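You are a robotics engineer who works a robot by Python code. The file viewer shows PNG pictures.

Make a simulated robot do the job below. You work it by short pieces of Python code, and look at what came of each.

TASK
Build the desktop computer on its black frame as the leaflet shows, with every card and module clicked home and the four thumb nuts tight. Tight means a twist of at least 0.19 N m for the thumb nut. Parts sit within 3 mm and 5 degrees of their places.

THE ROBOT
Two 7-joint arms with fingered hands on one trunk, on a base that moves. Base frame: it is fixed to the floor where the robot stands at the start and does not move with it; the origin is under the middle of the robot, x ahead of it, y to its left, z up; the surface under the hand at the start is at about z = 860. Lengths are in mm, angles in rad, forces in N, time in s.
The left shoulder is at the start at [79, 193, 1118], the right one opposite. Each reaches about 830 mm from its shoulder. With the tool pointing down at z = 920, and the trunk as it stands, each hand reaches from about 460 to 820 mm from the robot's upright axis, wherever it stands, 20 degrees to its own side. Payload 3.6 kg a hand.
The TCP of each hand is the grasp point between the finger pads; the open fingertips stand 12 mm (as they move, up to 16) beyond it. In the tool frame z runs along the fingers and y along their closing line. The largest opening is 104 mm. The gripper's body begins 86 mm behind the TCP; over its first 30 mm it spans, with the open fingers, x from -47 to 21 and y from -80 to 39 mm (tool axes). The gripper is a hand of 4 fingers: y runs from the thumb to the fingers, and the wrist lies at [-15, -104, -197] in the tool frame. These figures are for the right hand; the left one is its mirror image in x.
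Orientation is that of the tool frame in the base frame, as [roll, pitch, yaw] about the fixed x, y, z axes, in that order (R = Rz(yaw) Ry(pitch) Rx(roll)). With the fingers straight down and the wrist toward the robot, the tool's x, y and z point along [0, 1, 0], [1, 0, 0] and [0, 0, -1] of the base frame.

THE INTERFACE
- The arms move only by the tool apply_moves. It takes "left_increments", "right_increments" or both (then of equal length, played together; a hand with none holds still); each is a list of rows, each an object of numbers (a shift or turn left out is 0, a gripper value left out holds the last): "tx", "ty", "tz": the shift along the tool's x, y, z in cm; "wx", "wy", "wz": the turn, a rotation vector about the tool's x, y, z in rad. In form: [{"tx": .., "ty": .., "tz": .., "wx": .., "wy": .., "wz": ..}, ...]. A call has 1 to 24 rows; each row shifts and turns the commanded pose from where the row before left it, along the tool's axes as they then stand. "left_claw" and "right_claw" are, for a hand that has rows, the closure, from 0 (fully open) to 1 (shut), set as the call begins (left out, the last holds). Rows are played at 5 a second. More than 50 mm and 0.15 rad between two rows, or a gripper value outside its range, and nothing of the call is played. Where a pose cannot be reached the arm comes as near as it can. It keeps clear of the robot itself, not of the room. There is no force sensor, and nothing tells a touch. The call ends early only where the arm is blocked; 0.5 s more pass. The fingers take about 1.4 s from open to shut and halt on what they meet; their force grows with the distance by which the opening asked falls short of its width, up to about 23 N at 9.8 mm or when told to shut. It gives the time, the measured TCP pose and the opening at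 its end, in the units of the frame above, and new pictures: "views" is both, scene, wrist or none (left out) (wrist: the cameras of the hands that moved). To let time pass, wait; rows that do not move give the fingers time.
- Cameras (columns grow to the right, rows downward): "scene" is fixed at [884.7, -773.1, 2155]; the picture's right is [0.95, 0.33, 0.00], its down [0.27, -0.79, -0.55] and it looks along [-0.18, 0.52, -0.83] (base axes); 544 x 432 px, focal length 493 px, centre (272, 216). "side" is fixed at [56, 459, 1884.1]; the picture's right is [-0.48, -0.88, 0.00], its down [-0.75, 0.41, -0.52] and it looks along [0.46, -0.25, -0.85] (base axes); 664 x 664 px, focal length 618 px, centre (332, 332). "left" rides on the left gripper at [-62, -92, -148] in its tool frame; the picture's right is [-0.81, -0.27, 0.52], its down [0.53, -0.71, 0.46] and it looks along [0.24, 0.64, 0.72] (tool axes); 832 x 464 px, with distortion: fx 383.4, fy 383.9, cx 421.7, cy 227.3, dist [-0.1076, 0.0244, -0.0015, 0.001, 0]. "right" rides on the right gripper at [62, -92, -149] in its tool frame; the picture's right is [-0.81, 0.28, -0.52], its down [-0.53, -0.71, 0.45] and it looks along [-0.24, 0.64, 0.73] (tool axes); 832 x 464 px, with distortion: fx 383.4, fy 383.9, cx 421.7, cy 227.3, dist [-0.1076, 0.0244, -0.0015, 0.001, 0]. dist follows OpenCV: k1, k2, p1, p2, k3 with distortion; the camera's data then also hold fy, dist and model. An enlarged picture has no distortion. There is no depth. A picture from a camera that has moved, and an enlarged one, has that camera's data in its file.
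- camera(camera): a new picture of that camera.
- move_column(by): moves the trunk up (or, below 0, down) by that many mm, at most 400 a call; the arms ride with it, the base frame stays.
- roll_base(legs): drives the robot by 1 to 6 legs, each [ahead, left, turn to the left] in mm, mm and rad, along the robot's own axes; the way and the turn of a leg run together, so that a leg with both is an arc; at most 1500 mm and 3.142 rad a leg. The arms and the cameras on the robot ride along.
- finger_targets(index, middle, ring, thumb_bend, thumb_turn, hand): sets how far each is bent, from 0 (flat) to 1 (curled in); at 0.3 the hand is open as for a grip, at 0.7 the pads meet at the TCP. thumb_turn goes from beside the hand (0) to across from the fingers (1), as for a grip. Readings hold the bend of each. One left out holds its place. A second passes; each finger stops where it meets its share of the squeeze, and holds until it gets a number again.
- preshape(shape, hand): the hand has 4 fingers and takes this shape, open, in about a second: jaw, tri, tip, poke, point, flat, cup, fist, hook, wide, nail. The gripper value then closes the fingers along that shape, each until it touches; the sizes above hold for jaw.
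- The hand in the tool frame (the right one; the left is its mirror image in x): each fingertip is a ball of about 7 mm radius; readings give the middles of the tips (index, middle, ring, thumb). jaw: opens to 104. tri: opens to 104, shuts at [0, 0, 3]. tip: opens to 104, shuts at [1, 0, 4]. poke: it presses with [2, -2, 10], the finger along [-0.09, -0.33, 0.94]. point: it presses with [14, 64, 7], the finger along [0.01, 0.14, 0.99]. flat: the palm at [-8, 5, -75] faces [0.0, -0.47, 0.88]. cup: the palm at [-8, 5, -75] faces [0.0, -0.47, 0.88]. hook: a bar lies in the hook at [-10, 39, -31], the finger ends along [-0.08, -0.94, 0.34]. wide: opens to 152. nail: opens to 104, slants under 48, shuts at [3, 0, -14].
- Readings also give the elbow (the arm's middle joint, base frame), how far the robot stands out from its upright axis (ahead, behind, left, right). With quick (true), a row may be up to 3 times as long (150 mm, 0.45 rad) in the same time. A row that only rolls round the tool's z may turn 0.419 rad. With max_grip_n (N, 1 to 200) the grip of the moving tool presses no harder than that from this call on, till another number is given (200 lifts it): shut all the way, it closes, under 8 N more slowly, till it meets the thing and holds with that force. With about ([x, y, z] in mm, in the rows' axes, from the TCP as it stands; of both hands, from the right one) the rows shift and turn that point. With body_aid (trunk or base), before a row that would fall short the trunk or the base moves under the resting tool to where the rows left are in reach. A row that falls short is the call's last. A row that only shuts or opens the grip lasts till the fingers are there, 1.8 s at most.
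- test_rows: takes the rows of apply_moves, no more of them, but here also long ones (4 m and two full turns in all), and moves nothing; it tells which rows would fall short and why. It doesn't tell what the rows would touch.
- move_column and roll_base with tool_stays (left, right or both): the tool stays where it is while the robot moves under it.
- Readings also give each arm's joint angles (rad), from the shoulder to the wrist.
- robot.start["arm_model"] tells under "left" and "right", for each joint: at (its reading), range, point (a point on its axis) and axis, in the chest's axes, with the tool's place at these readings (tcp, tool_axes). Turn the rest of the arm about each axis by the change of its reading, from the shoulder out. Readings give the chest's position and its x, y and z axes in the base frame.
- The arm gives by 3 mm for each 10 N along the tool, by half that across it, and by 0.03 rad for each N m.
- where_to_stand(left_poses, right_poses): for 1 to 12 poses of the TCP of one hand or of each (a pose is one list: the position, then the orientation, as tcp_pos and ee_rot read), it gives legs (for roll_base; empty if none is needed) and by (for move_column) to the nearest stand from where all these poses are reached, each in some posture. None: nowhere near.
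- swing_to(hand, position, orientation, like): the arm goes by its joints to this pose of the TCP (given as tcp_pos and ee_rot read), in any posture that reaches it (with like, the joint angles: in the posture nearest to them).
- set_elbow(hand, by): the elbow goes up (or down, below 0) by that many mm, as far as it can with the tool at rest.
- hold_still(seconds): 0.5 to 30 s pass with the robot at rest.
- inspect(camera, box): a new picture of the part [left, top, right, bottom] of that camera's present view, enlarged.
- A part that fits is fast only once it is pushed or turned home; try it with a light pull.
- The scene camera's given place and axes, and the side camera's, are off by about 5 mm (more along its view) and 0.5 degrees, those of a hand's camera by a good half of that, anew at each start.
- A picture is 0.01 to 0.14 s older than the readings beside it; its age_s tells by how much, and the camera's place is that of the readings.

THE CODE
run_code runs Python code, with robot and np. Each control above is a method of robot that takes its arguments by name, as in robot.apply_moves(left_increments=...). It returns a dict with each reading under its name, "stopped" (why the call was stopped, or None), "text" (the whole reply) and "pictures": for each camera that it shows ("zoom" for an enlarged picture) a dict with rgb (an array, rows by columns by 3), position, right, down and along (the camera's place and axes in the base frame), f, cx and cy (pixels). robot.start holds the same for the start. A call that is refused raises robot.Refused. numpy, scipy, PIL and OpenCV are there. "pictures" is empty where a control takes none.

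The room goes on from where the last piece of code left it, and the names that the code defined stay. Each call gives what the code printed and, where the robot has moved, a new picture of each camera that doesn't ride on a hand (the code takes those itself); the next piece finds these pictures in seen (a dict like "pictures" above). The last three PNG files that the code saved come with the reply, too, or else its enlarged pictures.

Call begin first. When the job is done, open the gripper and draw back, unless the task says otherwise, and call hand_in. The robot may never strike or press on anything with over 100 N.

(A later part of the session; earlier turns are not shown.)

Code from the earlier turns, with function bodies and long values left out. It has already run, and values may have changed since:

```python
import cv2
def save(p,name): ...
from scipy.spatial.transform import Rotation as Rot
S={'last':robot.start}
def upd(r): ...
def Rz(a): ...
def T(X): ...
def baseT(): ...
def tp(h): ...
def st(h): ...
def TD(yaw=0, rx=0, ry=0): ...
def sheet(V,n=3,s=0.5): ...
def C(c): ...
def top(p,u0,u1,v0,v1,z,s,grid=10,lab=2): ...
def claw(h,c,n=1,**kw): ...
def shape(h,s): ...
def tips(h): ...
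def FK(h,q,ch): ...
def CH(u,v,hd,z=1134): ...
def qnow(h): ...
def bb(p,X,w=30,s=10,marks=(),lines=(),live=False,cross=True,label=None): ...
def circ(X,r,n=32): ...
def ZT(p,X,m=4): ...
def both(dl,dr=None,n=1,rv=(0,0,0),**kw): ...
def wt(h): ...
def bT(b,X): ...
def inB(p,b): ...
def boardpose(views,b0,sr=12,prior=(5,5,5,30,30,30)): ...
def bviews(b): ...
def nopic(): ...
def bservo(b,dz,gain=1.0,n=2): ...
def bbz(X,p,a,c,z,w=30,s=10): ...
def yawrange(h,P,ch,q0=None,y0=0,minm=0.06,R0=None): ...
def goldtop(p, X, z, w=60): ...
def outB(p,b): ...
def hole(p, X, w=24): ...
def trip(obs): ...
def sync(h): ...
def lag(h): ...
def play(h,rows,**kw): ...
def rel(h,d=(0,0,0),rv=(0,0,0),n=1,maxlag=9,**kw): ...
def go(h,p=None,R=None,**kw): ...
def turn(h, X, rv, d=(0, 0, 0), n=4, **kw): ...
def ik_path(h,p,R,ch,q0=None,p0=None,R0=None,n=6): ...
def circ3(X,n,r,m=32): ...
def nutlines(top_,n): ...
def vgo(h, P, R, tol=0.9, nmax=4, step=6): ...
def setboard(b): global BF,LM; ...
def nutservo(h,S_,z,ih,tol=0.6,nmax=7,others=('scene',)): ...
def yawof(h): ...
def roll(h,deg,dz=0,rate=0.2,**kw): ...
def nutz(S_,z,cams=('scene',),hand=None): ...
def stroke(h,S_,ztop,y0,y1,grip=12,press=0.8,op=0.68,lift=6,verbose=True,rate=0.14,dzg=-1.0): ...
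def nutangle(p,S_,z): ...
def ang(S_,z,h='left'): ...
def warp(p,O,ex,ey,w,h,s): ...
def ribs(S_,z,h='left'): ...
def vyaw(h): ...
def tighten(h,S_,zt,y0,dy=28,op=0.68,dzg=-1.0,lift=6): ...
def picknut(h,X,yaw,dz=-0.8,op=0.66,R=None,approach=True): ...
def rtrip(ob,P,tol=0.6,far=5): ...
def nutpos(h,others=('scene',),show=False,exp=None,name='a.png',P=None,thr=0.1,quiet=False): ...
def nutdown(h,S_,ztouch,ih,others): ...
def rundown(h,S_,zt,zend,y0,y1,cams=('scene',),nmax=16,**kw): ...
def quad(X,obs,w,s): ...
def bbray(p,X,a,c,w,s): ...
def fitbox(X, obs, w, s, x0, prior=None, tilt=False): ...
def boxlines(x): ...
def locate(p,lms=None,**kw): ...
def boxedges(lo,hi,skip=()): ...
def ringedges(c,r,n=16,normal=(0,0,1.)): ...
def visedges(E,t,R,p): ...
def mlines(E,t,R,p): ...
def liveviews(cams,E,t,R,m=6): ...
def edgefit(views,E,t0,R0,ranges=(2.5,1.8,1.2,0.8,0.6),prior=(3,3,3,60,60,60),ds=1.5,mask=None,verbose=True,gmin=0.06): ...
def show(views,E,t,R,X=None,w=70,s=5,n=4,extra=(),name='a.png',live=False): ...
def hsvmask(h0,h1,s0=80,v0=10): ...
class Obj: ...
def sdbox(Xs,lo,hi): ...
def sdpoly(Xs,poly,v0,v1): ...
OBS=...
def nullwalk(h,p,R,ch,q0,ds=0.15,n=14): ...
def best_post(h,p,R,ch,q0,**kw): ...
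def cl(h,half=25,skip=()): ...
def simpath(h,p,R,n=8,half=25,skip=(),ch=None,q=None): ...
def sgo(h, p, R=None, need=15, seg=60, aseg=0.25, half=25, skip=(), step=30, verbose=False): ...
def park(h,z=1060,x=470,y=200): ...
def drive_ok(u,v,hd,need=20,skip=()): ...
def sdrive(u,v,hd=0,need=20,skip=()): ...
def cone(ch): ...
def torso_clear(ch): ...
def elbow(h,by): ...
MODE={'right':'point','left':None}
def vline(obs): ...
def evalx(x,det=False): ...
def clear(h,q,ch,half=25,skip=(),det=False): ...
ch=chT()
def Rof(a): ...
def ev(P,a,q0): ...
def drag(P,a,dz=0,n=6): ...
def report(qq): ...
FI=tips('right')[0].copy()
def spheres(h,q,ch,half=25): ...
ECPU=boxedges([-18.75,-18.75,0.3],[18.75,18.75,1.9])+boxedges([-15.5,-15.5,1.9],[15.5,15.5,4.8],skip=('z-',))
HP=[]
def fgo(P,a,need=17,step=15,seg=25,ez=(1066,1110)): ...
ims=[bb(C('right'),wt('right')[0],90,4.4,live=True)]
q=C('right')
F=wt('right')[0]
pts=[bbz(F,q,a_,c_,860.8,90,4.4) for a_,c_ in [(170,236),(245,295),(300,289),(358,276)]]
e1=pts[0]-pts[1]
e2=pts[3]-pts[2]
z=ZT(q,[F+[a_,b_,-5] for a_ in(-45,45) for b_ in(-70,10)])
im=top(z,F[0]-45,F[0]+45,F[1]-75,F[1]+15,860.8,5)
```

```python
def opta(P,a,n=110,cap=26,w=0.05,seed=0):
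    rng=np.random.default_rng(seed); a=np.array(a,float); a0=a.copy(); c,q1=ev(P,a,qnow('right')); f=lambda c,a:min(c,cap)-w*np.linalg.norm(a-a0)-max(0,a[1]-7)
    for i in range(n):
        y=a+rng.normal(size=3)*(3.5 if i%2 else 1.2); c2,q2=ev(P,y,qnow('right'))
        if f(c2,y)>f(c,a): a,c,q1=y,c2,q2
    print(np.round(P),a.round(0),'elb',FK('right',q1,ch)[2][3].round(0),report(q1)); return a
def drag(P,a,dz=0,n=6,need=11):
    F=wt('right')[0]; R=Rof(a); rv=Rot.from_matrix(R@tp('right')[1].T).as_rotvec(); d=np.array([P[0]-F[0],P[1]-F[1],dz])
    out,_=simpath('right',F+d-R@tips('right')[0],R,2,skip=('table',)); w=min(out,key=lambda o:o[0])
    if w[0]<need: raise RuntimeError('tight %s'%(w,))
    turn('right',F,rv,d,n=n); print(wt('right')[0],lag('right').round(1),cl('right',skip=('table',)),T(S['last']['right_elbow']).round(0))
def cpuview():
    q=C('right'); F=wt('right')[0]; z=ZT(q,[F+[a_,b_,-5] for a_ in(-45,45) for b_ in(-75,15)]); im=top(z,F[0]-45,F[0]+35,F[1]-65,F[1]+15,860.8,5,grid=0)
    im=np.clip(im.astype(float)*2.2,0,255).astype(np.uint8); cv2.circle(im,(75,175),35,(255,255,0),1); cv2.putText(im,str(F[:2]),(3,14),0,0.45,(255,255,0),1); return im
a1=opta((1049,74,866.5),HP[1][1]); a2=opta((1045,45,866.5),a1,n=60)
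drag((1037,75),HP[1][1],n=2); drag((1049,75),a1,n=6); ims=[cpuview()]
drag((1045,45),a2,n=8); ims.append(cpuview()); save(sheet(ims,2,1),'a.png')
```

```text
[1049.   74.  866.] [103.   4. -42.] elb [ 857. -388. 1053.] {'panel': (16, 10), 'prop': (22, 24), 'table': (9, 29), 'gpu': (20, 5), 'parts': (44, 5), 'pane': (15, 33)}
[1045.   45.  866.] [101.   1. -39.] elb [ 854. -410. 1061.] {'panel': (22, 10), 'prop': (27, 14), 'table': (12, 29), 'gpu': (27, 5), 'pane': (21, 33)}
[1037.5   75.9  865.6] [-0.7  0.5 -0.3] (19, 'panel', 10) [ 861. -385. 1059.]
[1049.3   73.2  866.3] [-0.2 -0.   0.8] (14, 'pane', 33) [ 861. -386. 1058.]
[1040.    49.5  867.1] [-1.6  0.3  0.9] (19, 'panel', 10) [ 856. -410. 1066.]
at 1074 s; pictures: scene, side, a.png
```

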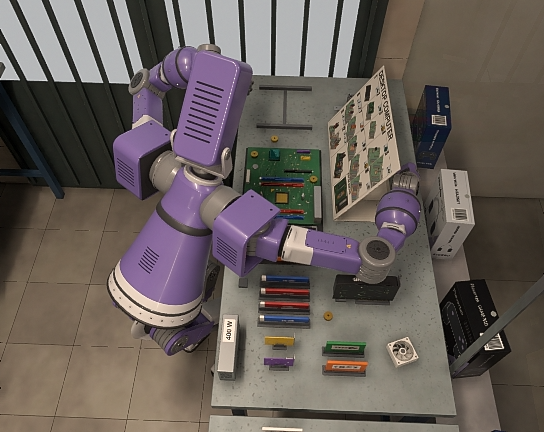

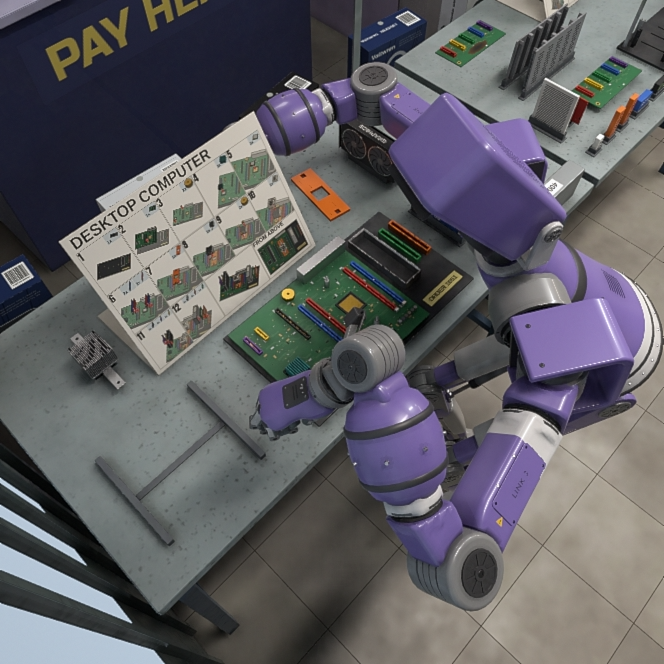

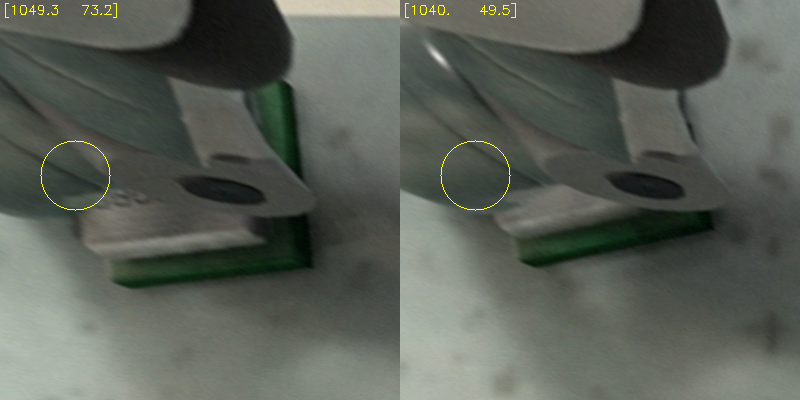

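```python
ESUB=boxedges([-18.75,-18.75,0.3],[18.75,18.75,1.9]); MG=hsvmask(55,85,110,6)
def cpufind(t,R,cams=('right',)):
    best=None; V=liveviews(cams,ESUB,t,R,m=16)
    for dyaw in (-6,0,6):
        try: r=edgefit(V,ESUB,t,Rz(dyaw)@R,ranges=(6,4,2.5,1.5,0.9),prior=(6,6,0.1,1,1,200),mask=MG,verbose=False,gmin=0.1)
        except RuntimeError: continue
        if best is None or r[2]>best[2]: best=r
    t,R,inl=best; print('cpu',t.round(1),round(Rot.from_matrix(R).as_euler('xyz',degrees=True)[2],1),inl)
    im=bb(V[0],t,70,4,lines=mlines(ESUB,t,R,V[0]),cross=False); return t,R,inl,np.clip(im*1.8,0,255).astype(np.uint8)
def pull(t,R,a,L=30,du=-0.12,dz=0):
    d=np.array([du,-1.,0]); d/=np.linalg.norm(d); n=R[:,1]
    Cc=t-d*(18.75/(-d@n)); Fw=Cc+n*8+R[:,0]*1.5; F=wt('right')[0]
    if abs((Fw-F)@R[:,0])>2.5: drag(F+n*3.5,a,n=1); drag(Fw+n*0.5,a,n=3)
    F=wt('right')[0]; a=opta([*(F+d*L)[:2],866.5],a,n=50,cap=24,w=0.1); drag(F+d*L,a,dz=dz,n=8)
    F2=wt('right')[0]; return a,t+np.array([*(F2-F)[:2],0])+n*2.5
t,R,inl,im=cpufind(np.array([1044.7,25.7,859.3]),Rz(10)); ims=[im]; a=a2
rel('right',(0,0,0.6))
for i in range(2):
    a,tg=pull(t,R,a); t,R,inl,im=cpufind(tg,R); ims.append(im)
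    if inl<20: break
    if T(S['last']['right_elbow'])[2]<1075: elbow('right',15)
save(sheet(ims,4,1),'a.png')
```

```text
cpu [1044.5   26.   859.3] 11.6 54
[1044.4   45.5  866.9] [-1.8 -0.5  0.9] (18, 'panel', 10) [ 857. -406. 1067.]
[1044.2   58.2  866.4] [-2.5 -0.8 -0.5] (12, 'panel', 10) [ 858. -400. 1064.]
[1041.   28.  866.] [101.   1. -35.] elb [ 852. -421. 1063.] {'panel': (24, 12), 'prop': (30, 15), 'table': (14, 29), 'gpu': (29, 5), 'pane': (22, 33)}
[1038.7   30.   866.7] [-1.6 -1.5  0.1] (21, 'pane', 33) [ 854. -421. 1065.]
cpu [1047.5    4.4  859.3] 14.1 47
elbow [ 854. -417. 1083.] None (21, 'pane', 33)
[1039.8   31.7  866.1] [ 0.   0.8 -1.1] (22, 'pane', 33) [ 854. -415. 1084.]
[1049.8   31.3  865.1] [ 1.5  0.  -1.4] (13, 'pane', 33) [ 855. -412. 1087.]
[1046.    2.  866.] [ 98.   1. -37.] elb [ 847. -430. 1129.] {'panel': (23, 12), 'prop': (32, 16), 'table': (13, 29), 'pane': (21, 33)}
[1043.8    5.   865.2] [ 1.3  1.9 -0.4] (20, 'pane', 33) [ 851. -438. 1080.]
cpu [1047.8  -20.9  859.3] 11.5 75
at 1083 s; pictures: scene, side, a.png
```

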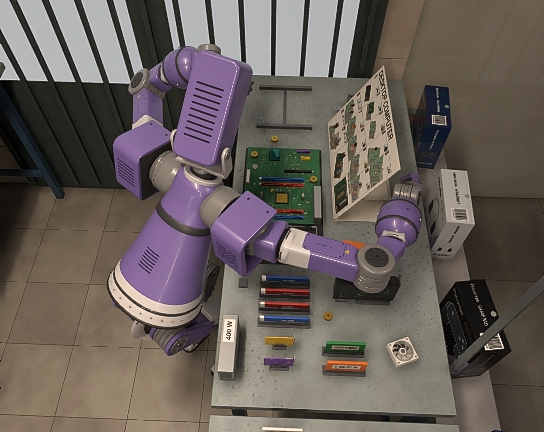

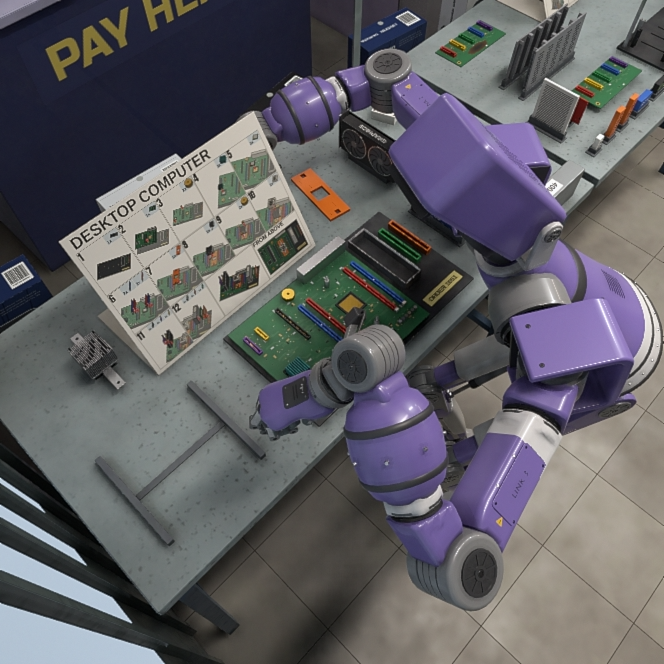

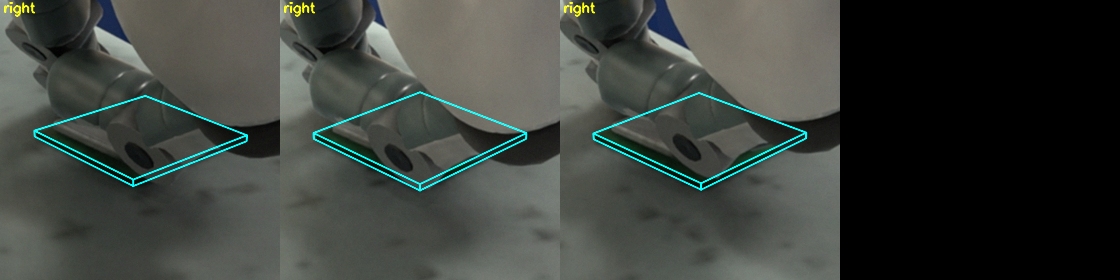

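```python
def pull(t,R,a,L=30,du=-0.2,dz=0,bias=4.5,umax=1054):
    d=np.array([du,-1.,0]); d/=np.linalg.norm(d); n=R[:,1]
    Cc=t-d*(18.75/(-d@n)); Fw=Cc+n*8+R[:,0]*bias; F=wt('right')[0]
    if Fw[0]>umax: Fw=Fw-R[:,0]*(Fw[0]-umax)
    if abs((Fw-F)@R[:,0])>2.5:
        drag(F+n*3.5,a,n=1); a=opta([*Fw[:2],866.5],a,n=50,cap=20,w=0.1); drag(Fw+n*0.5,a,n=3)
    F=wt('right')[0]; a=opta([*(F+d*L)[:2],866.5],a,n=50,cap=24,w=0.1); drag(F+d*L,a,dz=dz,n=8)
    F2=wt('right')[0]; return a,t+np.array([*(F2-F)[:2],0])+n*2.5
ims=[]
for i in range(2):
    a,tg=pull(t,R,a,L=26); t,R,inl,im=cpufind(tg,Rz(-4)@R); ims.append(im)
    if inl<20: break
    if T(S['last']['right_elbow'])[2]<1078: elbow('right',15)
save(sheet(ims,2,1),'a.png')
```

```text
[1043.9    8.   864.8] [-1.7  2.5 -1.6] (20, 'panel', 12) [ 846. -438. 1082.]
[1054.    8.  866.] [ 94.   2. -37.] elb [ 849. -419. 1140.] {'panel': (18, 12), 'prop': (31, 15), 'table': (12, 29), 'pane': (18, 33)}
[1055.2    6.8  866.9] [ 0.3  1.6 -0.2] (15, 'pane', 33) [ 850. -436. 1079.]
[1050.  -19.  866.] [ 90.   3. -33.] elb [ 842. -445. 1131.] {'panel': (23, 12), 'prop': (35, 16), 'table': (14, 29), 'pane': (22, 33)}
[1047.5  -15.4  867.9] [-0.4  2.2 -0. ] (21, 'pane', 33) [ 843. -458. 1082.]
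cpu [1044.2  -42.7  859.3] 5.3 49
[1051.4  -14.   865.9] [ 1.5  1.8 -0.3] (20, 'panel', 12) [ 841. -451. 1080.]
[1052.  -15.  866.] [ 90.   3. -33.] elb [ 840. -457. 1056.] {'panel': (22, 12), 'prop': (36, 16), 'table': (14, 29), 'gpu': (25, 5), 'pane': (21, 33)}
[1050.1  -16.4  867.1] [-0.6  1.5  0.3] (21, 'pane', 33) [ 844. -454. 1081.]
[1045.  -42.  866.] [ 89.   0. -31.] elb [ 836. -465. 1123.] {'panel': (25, 12), 'prop': (35, 21), 'table': (16, 29), 'pane': (27, 31)}
[1045.9  -40.8  865.6] [1.6 2.2 0.6] (25, 'panel', 12) [ 835. -471. 1080.]
cpu [1041.7  -65.6  859.3] 0.7 77
at 1091 s; pictures: scene, side, a.png
```

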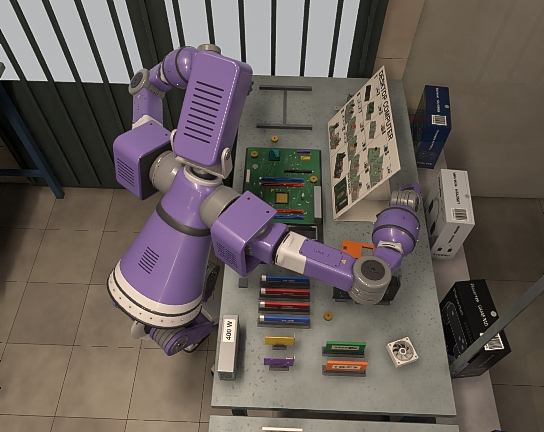

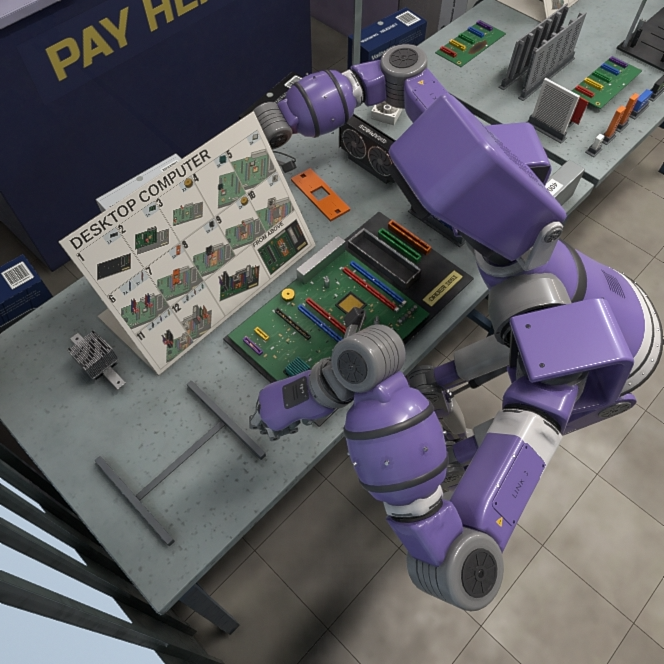

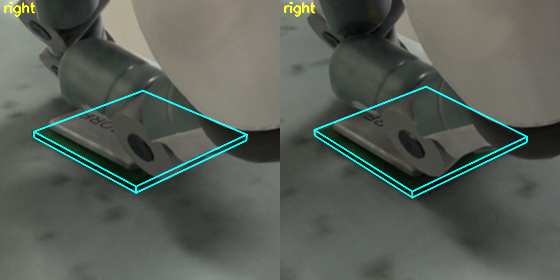

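```python
ims=[]
for i in range(5):
    yw=Rot.from_matrix(R).as_euler('xyz',degrees=True)[2]
    a,tg=pull(t,R,a,L=28,du=-0.25,bias=3.5 if yw>-12 else 0.5); t,R,inl,im=cpufind(tg,Rz(-3)@R); ims.append(im)
    if inl<20 or t[1]<-175 or t[0]<1014: break
    if T(S['last']['right_elbow'])[2]<1078: elbow('right',15)
save(sheet(ims,5,0.8),'a.png')
```

```text
[1046.   -38.6  866. ] [0.2 2.1 0.6] (22, 'panel', 12) [ 835. -467. 1080.]
[1050.  -39.  866.] [ 89.   0. -31.] elb [ 838. -459. 1126.] {'panel': (26, 12), 'prop': (39, 18), 'table': (16, 29), 'pane': (22, 31)}
[1047.9  -38.3  866.3] [-1.3  0.5 -0.3] (23, 'pane', 31) [ 835. -467. 1080.]
[1041.  -65.  866.] [ 89.   0. -31.] elb [ 826. -490. 1107.] {'panel': (42, 12), 'prop': (37, 21), 'table': (16, 29), 'pane': (31, 31)}
[1043.   -65.5  866.5] [ 0.4  0.5 -0.2] (28, 'pane', 31) [ 825. -493. 1082.]
cpu [1040.1  -89.2  859.3] -4.5 73
[1043.9  -62.6  865.6] [ 0.7  0.5 -0.3] (28, 'pane', 31) [ 825. -491. 1080.]
[1049.  -63.  866.] [ 89.   0. -31.] elb [ 829. -484. 1111.] {'panel': (43, 12), 'prop': (43, 21), 'table': (16, 29), 'pane': (23, 31)}
[1048.7  -61.9  865.8] [ 1.   0.8 -0.5] (21, 'pane', 31) [ 831. -488. 1085.]
[1042.  -89.  866.] [ 89.   0. -31.] elb [ 815. -510. 1091.] {'table': (16, 29), 'gpu': (33, 8), 'pane': (30, 31)}
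[1041.6  -89.2  868.1] [0.5 0.6 2.2] (29, 'gpu', 8) [ 816. -509. 1080.]
cpu [1034.9 -110.2  859.3] -11.0 39
[1035. -116.  866.] [ 89.   0. -31.] elb [ 801. -529. 1111.] {'table': (16, 29), 'gpu': (36, 9), 'pane': (36, 31)}
[1036.1 -117.4  866.5] [-0.5  2.5 -0.4] (23, 'gpu', 9) [ 799. -534. 1083.]
cpu [1029.  -139.4  859.3] -22.0 53
[1029. -145.  866.] [ 89.   0. -31.] elb [ 783. -553. 1091.] {'table': (16, 29), 'gpu': (27, 9), 'pane': (41, 31)}
[1027.5 -142.4  867.8] [0.9 1.9 0.7] (22, 'gpu', 9) [ 783. -554. 1080.]
cpu [1021.1 -163.5  859.3] -26.1 80
[1021. -170.  866.] [ 89.   0. -31.] elb [ 765. -571. 1095.] {'table': (16, 29), 'gpu': (29, 9), 'parts': (32, 24)}
[1020.9 -170.6  866.8] [0.8 1.2 0.5] (22, 'gpu', 9) [ 764. -574. 1081.]
cpu [1011.8 -194.4  859.3] -25.9 81
at 1105 s; pictures: scene, side, a.png
```

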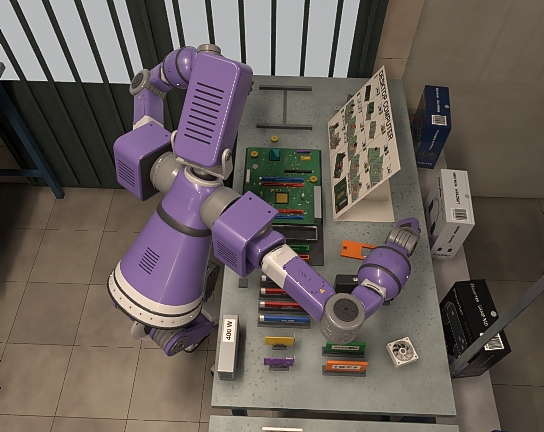

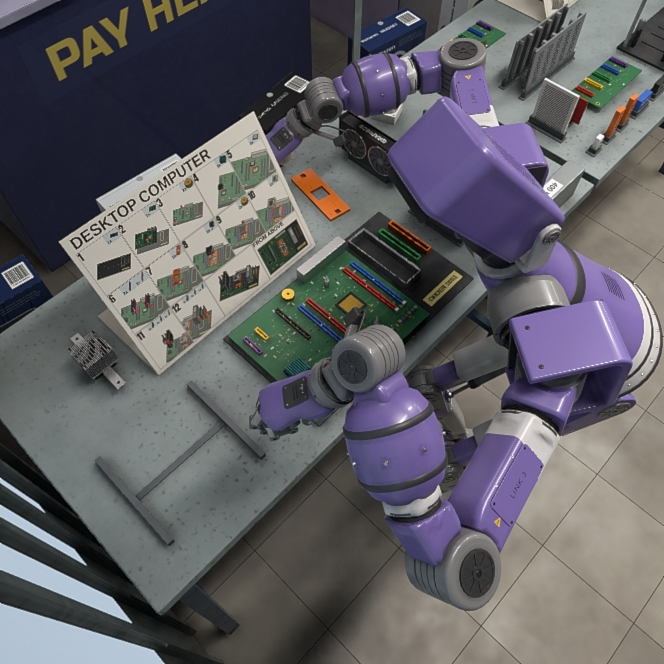

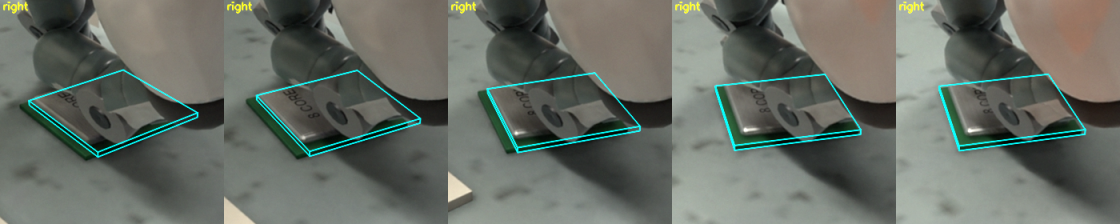

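```python
rel('right',(1,3,0)); rel('right',(0,0,25),n=3); sync('right'); CPt,CPR=t.copy(),R.copy()
print(sgo('right',(1000,-240,950),TD(66),need=15,seg=40,aseg=0.15,verbose=False)); st('right')
MODE['right']=None; shape('right','nail'); claw('right',0.555,max_grip_n=5); upd(robot.hold_still(seconds=1)); print(S['last']['right_width'],tips('right').tolist())
print(sgo('right',(*CPt[:2],885),TD(64),need=15,seg=30,half=30,skip=('table',)))
V=liveviews(['right','scene','side'],ECPU,CPt,CPR,m=14)
t,R,_=edgefit(V,ECPU,CPt,CPR,ranges=(3,2,1.2,0.8),prior=(4,4,0.5,1,1,100)); show(V,ECPU,t,R,w=90,s=4.5); CPt,CPR=t,R
```

```text
(37, 'pane', 19)
right uvz [ 998.7 -239.1  949.1] rpy [-0.3 -0.1 65.9] w 35.0 q [ 2.17  1.72 -1.38  1.78  1.74 -1.14 -0.21] elb [ 783. -553. 1086.]
46.9 [[1.1, 29.6, -14.6], [-9.4, -2.7, -46.8], [-24.9, -7.2, -55.9], [1.0, -30.6, -14.0]]
(25, 'pane', 19)
fit [1011.88 -192.28  859.77] rpy [  0.    -0.   -25.71] [201, 18, 52] inl 172
at 1116 s; pictures: scene, side, a.png
```

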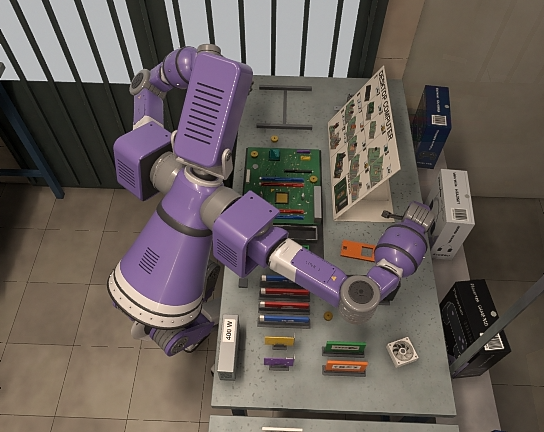

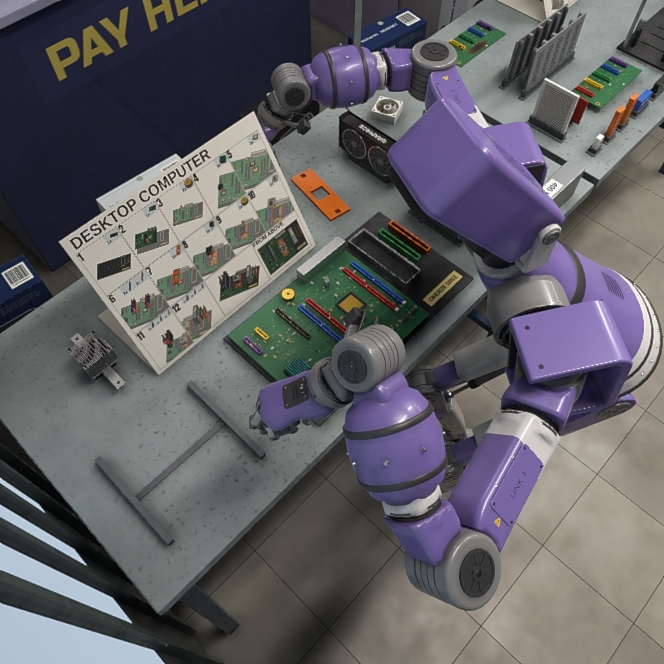

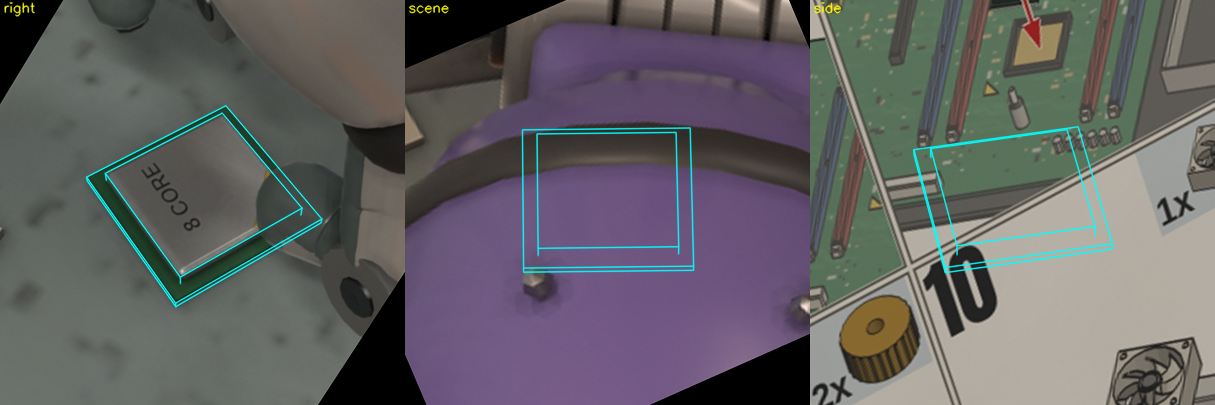

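```python
def touchdown(h,zmin,step=1.3,thr=1.5,nmax=10,verbose=True):
    sync(h); L=[]
    for i in range(nmax):
        rel(h,(0,0,-step)); L.append(lag(h)[2])
        if verbose: print(round(tp(h)[0][2],1),round(L[-1],1),tips(h)[[0,3],2],end=' | ')
        if (len(L)>1 and L[-1]>thr and L[-2]>thr*0.3) or L[-1]>thr+1.2 or tp(h)[0][2]<zmin: break
    print()
h='right'; R=TD(64.3); Pg=CPt-R[:,0]*1.2+R[:,1]*0.5
go(h,(*Pg[:2],866),R,step=8,fix=1)
V=liveviews(['right'],ECPU,CPt,CPR,m=14); t,R_,_=edgefit(V,ECPU,CPt,CPR,ranges=(3,2,1.2,0.8),prior=(4,4,0.1,1,1,100))
Pg=(t+CPt)/2-R[:,0]*1.2+R[:,1]*0.5; go(h,(*Pg[:2],857),R,step=4); d=Pg-tp(h)[0]; print(d)
if np.linalg.norm(d[:2])>1.2: rel(h,(*(0.8*d[:2]),0))
touchdown(h,849.5); print(wt(h)[[0,3]]); ims=[bb(C(h),CPt,80,5,live=True)]
save(sheet(ims,1,1),'a.png')
```

```text
fit [1012.03 -191.5   859.76] rpy [ -0.    -0.   -25.76] [201] inl 143
[-0.261  0.236  5.561]
853.9 1.0 [-14.6 -14. ] | 853.7 2.1 [-14.6 -14. ] | 
[[1025.2 -165.2  868.3]
 [ 999.1 -219.5  867.7]]
at 1120 s; pictures: scene, side, a.png
```

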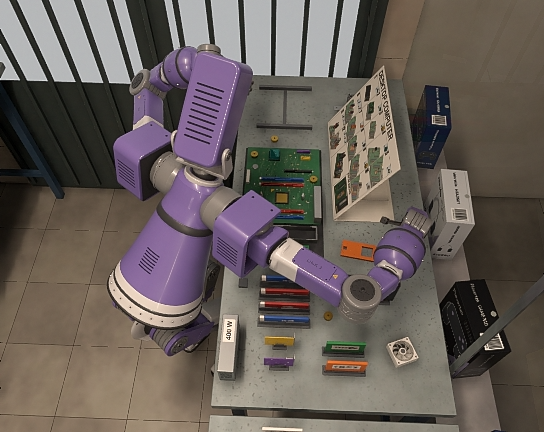

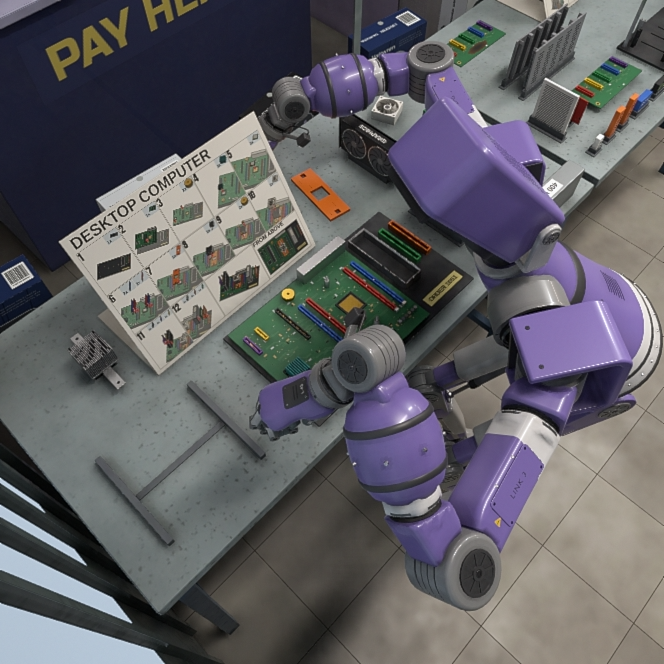

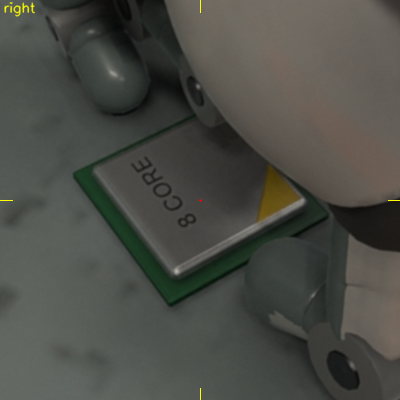

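```python
rel(h,(0,0,-0.8)); print(tp(h)[0],lag(h),tips(h)[[0,3]])
claw(h,1,max_grip_n=5); print(S['last']['right_width'],tips(h)[[0,3]].tolist(),lag(h)); ims=[bb(C(h),CPt,80,5,live=True)]
rel(h,(0,0,10),n=2); print(S['last']['right_width'],tips(h)[[0,3]].tolist(),tp(h)[0]); ims.append(bb(C(h),CPt+[0,0,7],80,5,live=True))
save(sheet(ims,2,1),'a.png')
```

```text
[1012.314 -192.651  853.7  ] [-1.196 -0.448  2.9  ] [[  1.1  29.6 -14.6]
 [  1.  -30.6 -14. ]]
37.5 [[2.3, 23.1, -14.3], [2.1, -25.4, -15.0]] [-0.397 -1.549  2.4  ]
31.5 [[2.5, 22.5, -13.1], [2.1, -25.4, -15.0]] [1012.946 -192.646  861.1  ]
at 1122 s; pictures: scene, side, a.png
```

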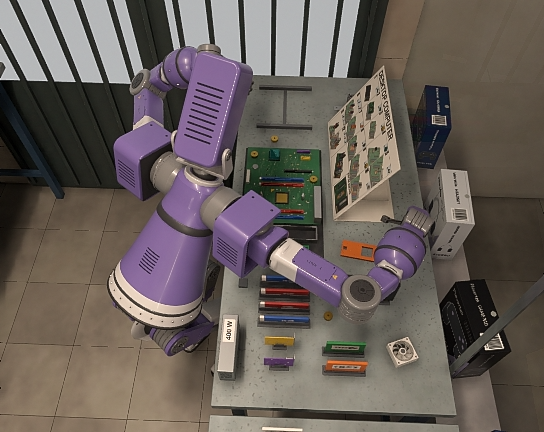

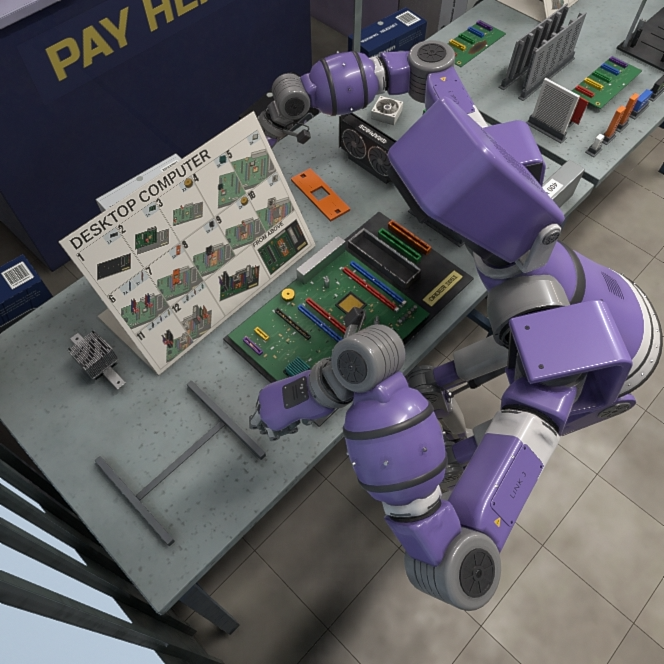

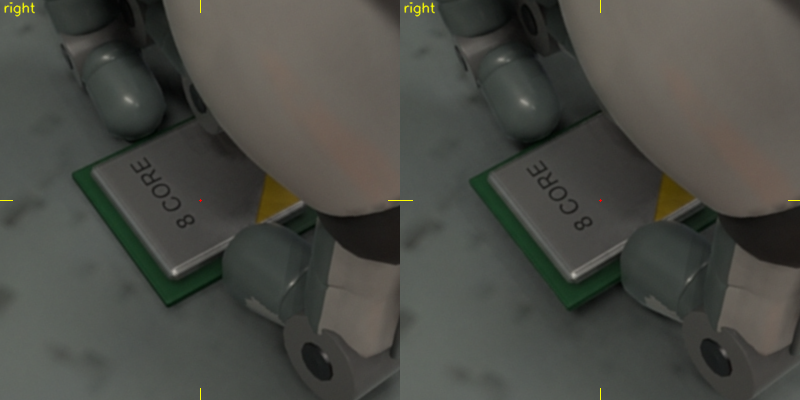

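```python
rel(h,(0,0,16),n=2); sync(h); P=tp(h)[0]
t,R=np.array([*P[:2],P[2]+5.5]),Rz(-25.7); V=liveviews(['right'],ECPU,t,R,m=14); t,R,_=edgefit(V,ECPU,t,R,ranges=(3,2,1.2,0.8),prior=(2,2,1,60,60,60)); show(V,ECPU,t,R,w=70,s=5); print(tips(h)[[0,3]].tolist())
oc=Obj('right',ECPU,t,R,['right'])
res=[]
for bp in [(u_,v_,hd_) for u_ in (50,130,210) for v_ in (-200,-100,0,100) for hd_ in (-40,-25,-10,10)]:
    ch_=CH(*bp,1130); q_,mm,m,pts=ik_path('right',(627.6,-90.3,880),TD(-91),ch_,q0=np.array([2.3,1.0,-1.5,2.0,1.3,-1.4,1.0]),n=5)
    if mm>0.1: res.append((round(m,2),bp,q_.round(2),pts[3].round(0)))
res.sort(key=lambda r:-r[0])
for r in res[:8]: print(*r)
```

```text
fit [1012.61 -192.92  881.76] rpy [ -1.91  -3.02 -24.98] [164] inl 123
[[2.5, 22.5, -13.1], [2.1, -25.4, -15.0]]
0.25 (130, 100, -25) [ 2.31 -0.1  -1.96  1.33  1.49 -1.76  2.53] [ 424. -185. 1166.]
0.24 (130, 100, -10) [ 2.36  0.26 -2.03  1.63  1.53 -1.76  2.71] [ 466. -211. 1182.]
0.23 (50, 100, -10) [ 2.26  0.12 -1.96  1.18  1.42 -1.77  2.42] [ 403. -169. 1151.]
0.22 (130, 0, -10) [ 2.38 -0.04 -2.04  1.44  1.69 -1.75  2.78] [ 484. -220. 1186.]
0.21 (50, 0, 10) [ 2.34  0.39 -2.06  1.44  1.58 -1.8   2.73] [ 471. -219. 1172.]
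0.2 (210, 100, -25) [ 2.41  0.01 -2.    1.74  1.59 -1.72  2.8 ] [ 488. -216. 1198.]
0.19 (50, -100, 10) [ 2.31  0.08 -2.07  1.14  1.7  -1.81  2.72] [ 470. -221. 1165.]
0.19 (50, 0, -10) [ 2.23 -0.17 -1.97  0.93  1.5  -1.82  2.45] [ 410. -180. 1141.]
at 1123 s; pictures: scene, side, a.png
```

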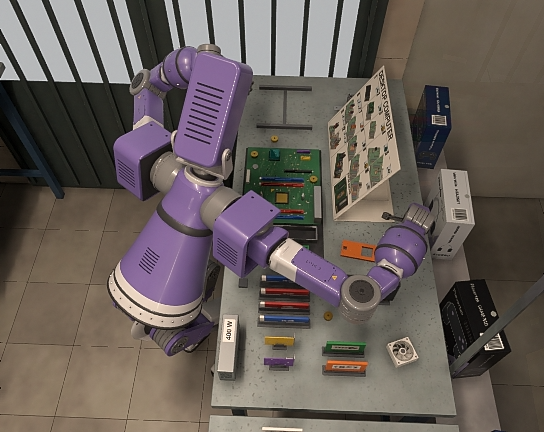

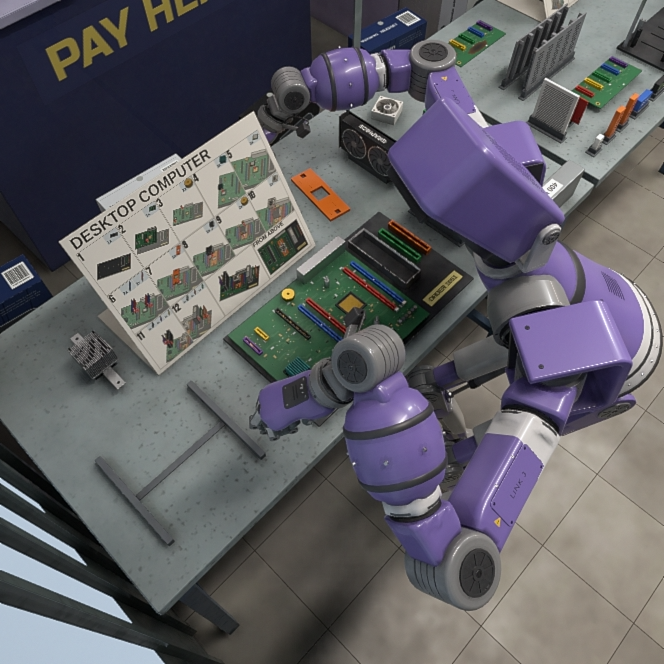

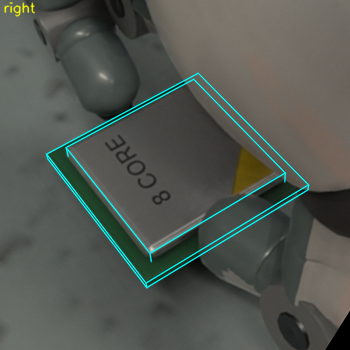

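```python
def chk(): 
    s=tips('right')[0,1]-tips('right')[3,1]
    if s<43: raise RuntimeError('CPU lost? %s'%s)
sgo('right',(985,-230,1000),TD(62),need=15,step=15,half=30,skip=('table',)); chk()
sgo('right',(900,-260,1010),TD(55),need=15,step=20,half=30); chk()
sdrive(200,-290,51); chk()
(u,v),hd=baseT(); sgo('right',np.array([u,v,0])+Rz(hd)@[500,-160,1000],TD(hd-10),step=20,seg=100); chk()
park('left',z=1060,x=440,y=320)
sdrive(200,-290,-10); chk(); sdrive(130,0,-10); chk()
print(sgo('right',(627.6,-90.3,950),TD(-45),step=20,seg=80)); chk(); print(sgo('right',(627.6,-90.3,925),TD(-91),step=20,seg=80,skip=('board',))); chk(); st('right'); st('left')
oc.cams=['right','scene','side']; oc.prior=(2,2,2,60,60,60); oc.ranges=(3,2,1.2,0.8,0.6); oc.look(); oc.show(dz=0,w=80,sc=5)
```

```text
base (array([ 195.164, -289.267]), np.float64(51.327893210829615)) None
base (array([ 200.822, -289.002]), np.float64(-9.520224632063817)) None
base (array([128.523,  -0.542]), np.float64(-10.207773986220804)) None
(40, 'board', 27)
(74, 'table', 27)
right uvz [627.2 -87.9 925.5] rpy [ -0.1  -0.4 -91.1] w 31.1 q [ 2.54 -0.02 -1.95  1.44  1.77 -1.87  2.73] elb [ 473. -223. 1194.]
left uvz [ 617.6  236.1 1061.5] rpy [ 0.5  0.  -9.8] w 35.2 q [ 1.93  1.39 -0.67  2.17  1.47 -1.69  0.7 ] elb [ 380.  457. 1094.]
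obj [627.61 -87.24 930.2 ] rpy [ -3.68  -6.29 178.  ] inl 217 slip [ 0.7 -0.3  0.3] lag [0. 0. 0.]
at 1150 s; pictures: scene, side, a.png
```

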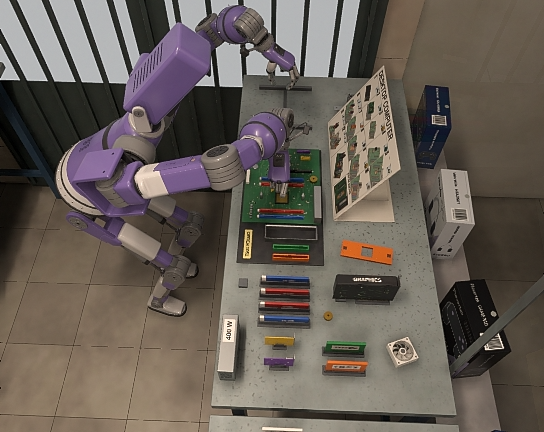

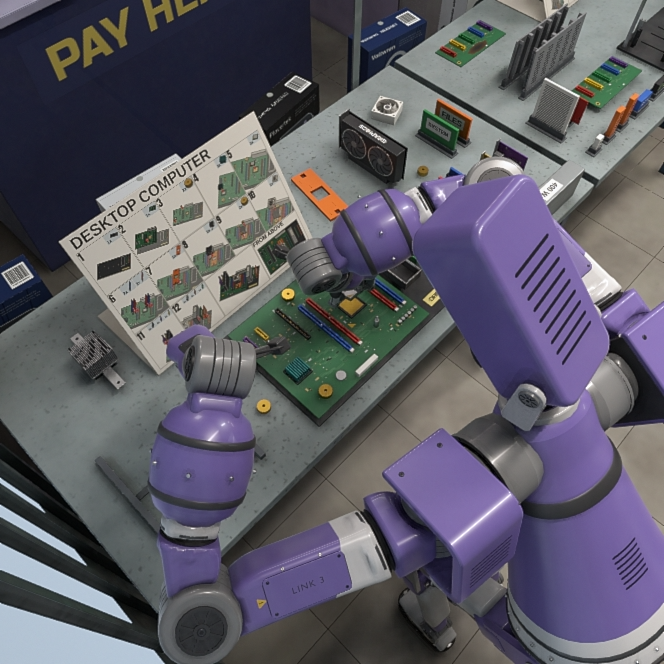

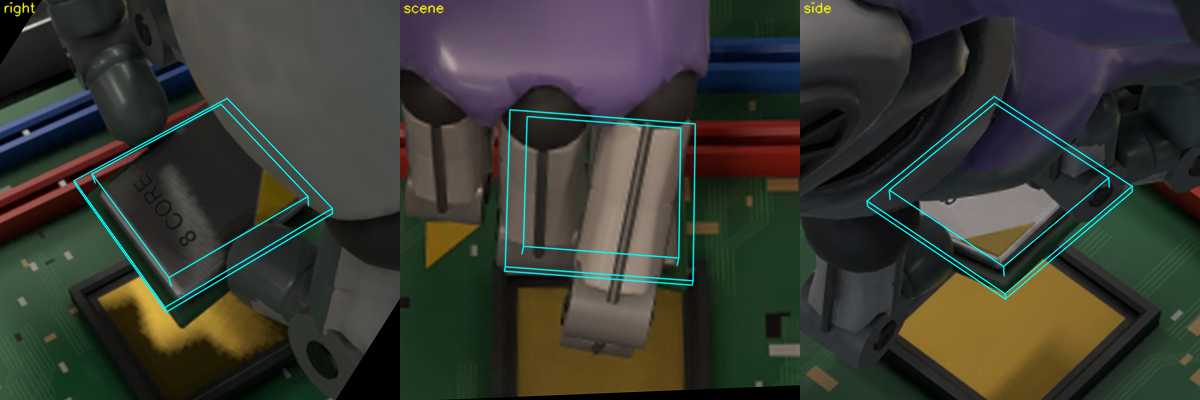

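```python
import inspect, time
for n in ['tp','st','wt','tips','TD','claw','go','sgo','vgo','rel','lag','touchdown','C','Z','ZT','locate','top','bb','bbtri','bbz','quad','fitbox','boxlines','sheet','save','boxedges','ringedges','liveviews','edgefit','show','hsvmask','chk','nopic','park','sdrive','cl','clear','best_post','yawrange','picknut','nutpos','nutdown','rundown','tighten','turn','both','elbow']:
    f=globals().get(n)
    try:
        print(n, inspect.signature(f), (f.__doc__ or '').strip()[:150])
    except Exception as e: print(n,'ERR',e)
print([m for m in dir(Obj) if not m.startswith('__')])
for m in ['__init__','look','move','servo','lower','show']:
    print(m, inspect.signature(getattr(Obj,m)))
print(OBS)
print(tp('right'), tp('left'))
```

```text
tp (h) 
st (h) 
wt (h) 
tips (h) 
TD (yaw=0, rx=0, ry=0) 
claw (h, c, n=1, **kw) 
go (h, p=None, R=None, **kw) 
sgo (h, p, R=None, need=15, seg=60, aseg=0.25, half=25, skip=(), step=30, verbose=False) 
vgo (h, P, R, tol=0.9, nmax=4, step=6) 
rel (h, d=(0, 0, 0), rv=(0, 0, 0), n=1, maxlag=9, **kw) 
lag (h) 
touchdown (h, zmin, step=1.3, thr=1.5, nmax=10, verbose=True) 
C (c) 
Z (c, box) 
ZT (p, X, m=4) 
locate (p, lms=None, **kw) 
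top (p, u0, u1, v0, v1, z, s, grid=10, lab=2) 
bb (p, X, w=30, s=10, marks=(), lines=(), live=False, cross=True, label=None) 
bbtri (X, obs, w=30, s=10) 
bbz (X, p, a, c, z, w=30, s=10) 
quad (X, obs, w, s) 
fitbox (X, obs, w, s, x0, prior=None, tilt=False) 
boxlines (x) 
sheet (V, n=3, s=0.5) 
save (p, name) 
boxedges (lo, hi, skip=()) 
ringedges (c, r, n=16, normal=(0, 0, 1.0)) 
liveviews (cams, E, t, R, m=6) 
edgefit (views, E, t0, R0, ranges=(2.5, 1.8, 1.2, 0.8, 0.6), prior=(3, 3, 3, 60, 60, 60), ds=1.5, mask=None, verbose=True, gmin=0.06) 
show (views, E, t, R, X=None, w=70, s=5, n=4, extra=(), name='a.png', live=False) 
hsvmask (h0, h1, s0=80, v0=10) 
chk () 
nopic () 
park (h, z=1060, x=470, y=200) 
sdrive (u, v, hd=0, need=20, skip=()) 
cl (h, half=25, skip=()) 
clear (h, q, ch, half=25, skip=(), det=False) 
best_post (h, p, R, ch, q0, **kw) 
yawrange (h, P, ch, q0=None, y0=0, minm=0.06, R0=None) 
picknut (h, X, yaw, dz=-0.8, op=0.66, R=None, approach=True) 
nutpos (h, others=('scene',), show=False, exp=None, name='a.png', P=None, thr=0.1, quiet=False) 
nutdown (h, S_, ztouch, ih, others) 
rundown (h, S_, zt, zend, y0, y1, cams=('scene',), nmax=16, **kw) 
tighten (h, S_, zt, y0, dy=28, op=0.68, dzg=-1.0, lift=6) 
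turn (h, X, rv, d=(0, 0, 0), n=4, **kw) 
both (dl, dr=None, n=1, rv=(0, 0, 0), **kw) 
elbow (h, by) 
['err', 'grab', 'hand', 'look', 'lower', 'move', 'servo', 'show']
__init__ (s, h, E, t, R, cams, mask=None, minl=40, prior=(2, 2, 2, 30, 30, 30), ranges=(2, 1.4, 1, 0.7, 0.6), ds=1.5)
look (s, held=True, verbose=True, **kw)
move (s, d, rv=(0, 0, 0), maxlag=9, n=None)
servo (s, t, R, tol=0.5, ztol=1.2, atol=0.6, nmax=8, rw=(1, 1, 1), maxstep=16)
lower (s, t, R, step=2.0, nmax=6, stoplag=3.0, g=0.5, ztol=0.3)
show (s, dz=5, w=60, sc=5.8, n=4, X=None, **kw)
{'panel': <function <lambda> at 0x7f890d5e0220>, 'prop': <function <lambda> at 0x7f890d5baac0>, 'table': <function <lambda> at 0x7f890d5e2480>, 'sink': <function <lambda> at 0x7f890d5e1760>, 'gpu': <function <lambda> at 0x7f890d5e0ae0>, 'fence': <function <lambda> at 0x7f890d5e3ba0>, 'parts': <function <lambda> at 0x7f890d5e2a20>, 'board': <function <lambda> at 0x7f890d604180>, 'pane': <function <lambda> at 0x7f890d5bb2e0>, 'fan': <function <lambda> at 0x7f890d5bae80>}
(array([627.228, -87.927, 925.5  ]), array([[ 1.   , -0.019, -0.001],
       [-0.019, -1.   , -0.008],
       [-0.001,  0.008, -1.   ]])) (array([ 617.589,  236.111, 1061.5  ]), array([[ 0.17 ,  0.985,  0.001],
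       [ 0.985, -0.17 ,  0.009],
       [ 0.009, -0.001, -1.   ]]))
at 1150 s; pictures: none, as the robot has not moved
```

```python
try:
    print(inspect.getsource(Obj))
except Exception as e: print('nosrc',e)
ps={c:C(c) for c in ['scene','side','right','left']}
for c,p in ps.items(): print(c, p['rgb'].shape, [k for k in p.keys()])
from PIL import Image
W=Image.new('RGB',(1664,464+664))
W.paste(Image.fromarray(ps['right']['rgb']),(0,0)); W.paste(Image.fromarray(ps['left']['rgb']),(832,0))
W.paste(Image.fromarray(ps['scene']['rgb']),(0,464)); W.paste(Image.fromarray(ps['side']['rgb']),(832,464))
W.save('a.png')
print(oc.t if hasattr(oc,'t') else None, vars(oc).keys())
```

```text
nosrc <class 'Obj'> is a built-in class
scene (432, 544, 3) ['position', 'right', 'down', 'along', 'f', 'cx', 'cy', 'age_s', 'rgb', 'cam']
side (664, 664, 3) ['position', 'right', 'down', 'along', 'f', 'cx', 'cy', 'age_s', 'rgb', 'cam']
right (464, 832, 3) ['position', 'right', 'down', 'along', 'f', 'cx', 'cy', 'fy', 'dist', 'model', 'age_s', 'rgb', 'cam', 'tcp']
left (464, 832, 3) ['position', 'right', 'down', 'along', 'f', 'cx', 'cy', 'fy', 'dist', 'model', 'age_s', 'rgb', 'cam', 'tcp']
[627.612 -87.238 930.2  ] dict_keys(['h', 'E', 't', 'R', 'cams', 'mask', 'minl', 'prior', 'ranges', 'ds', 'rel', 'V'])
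at 1150 s; pictures: a.png
```

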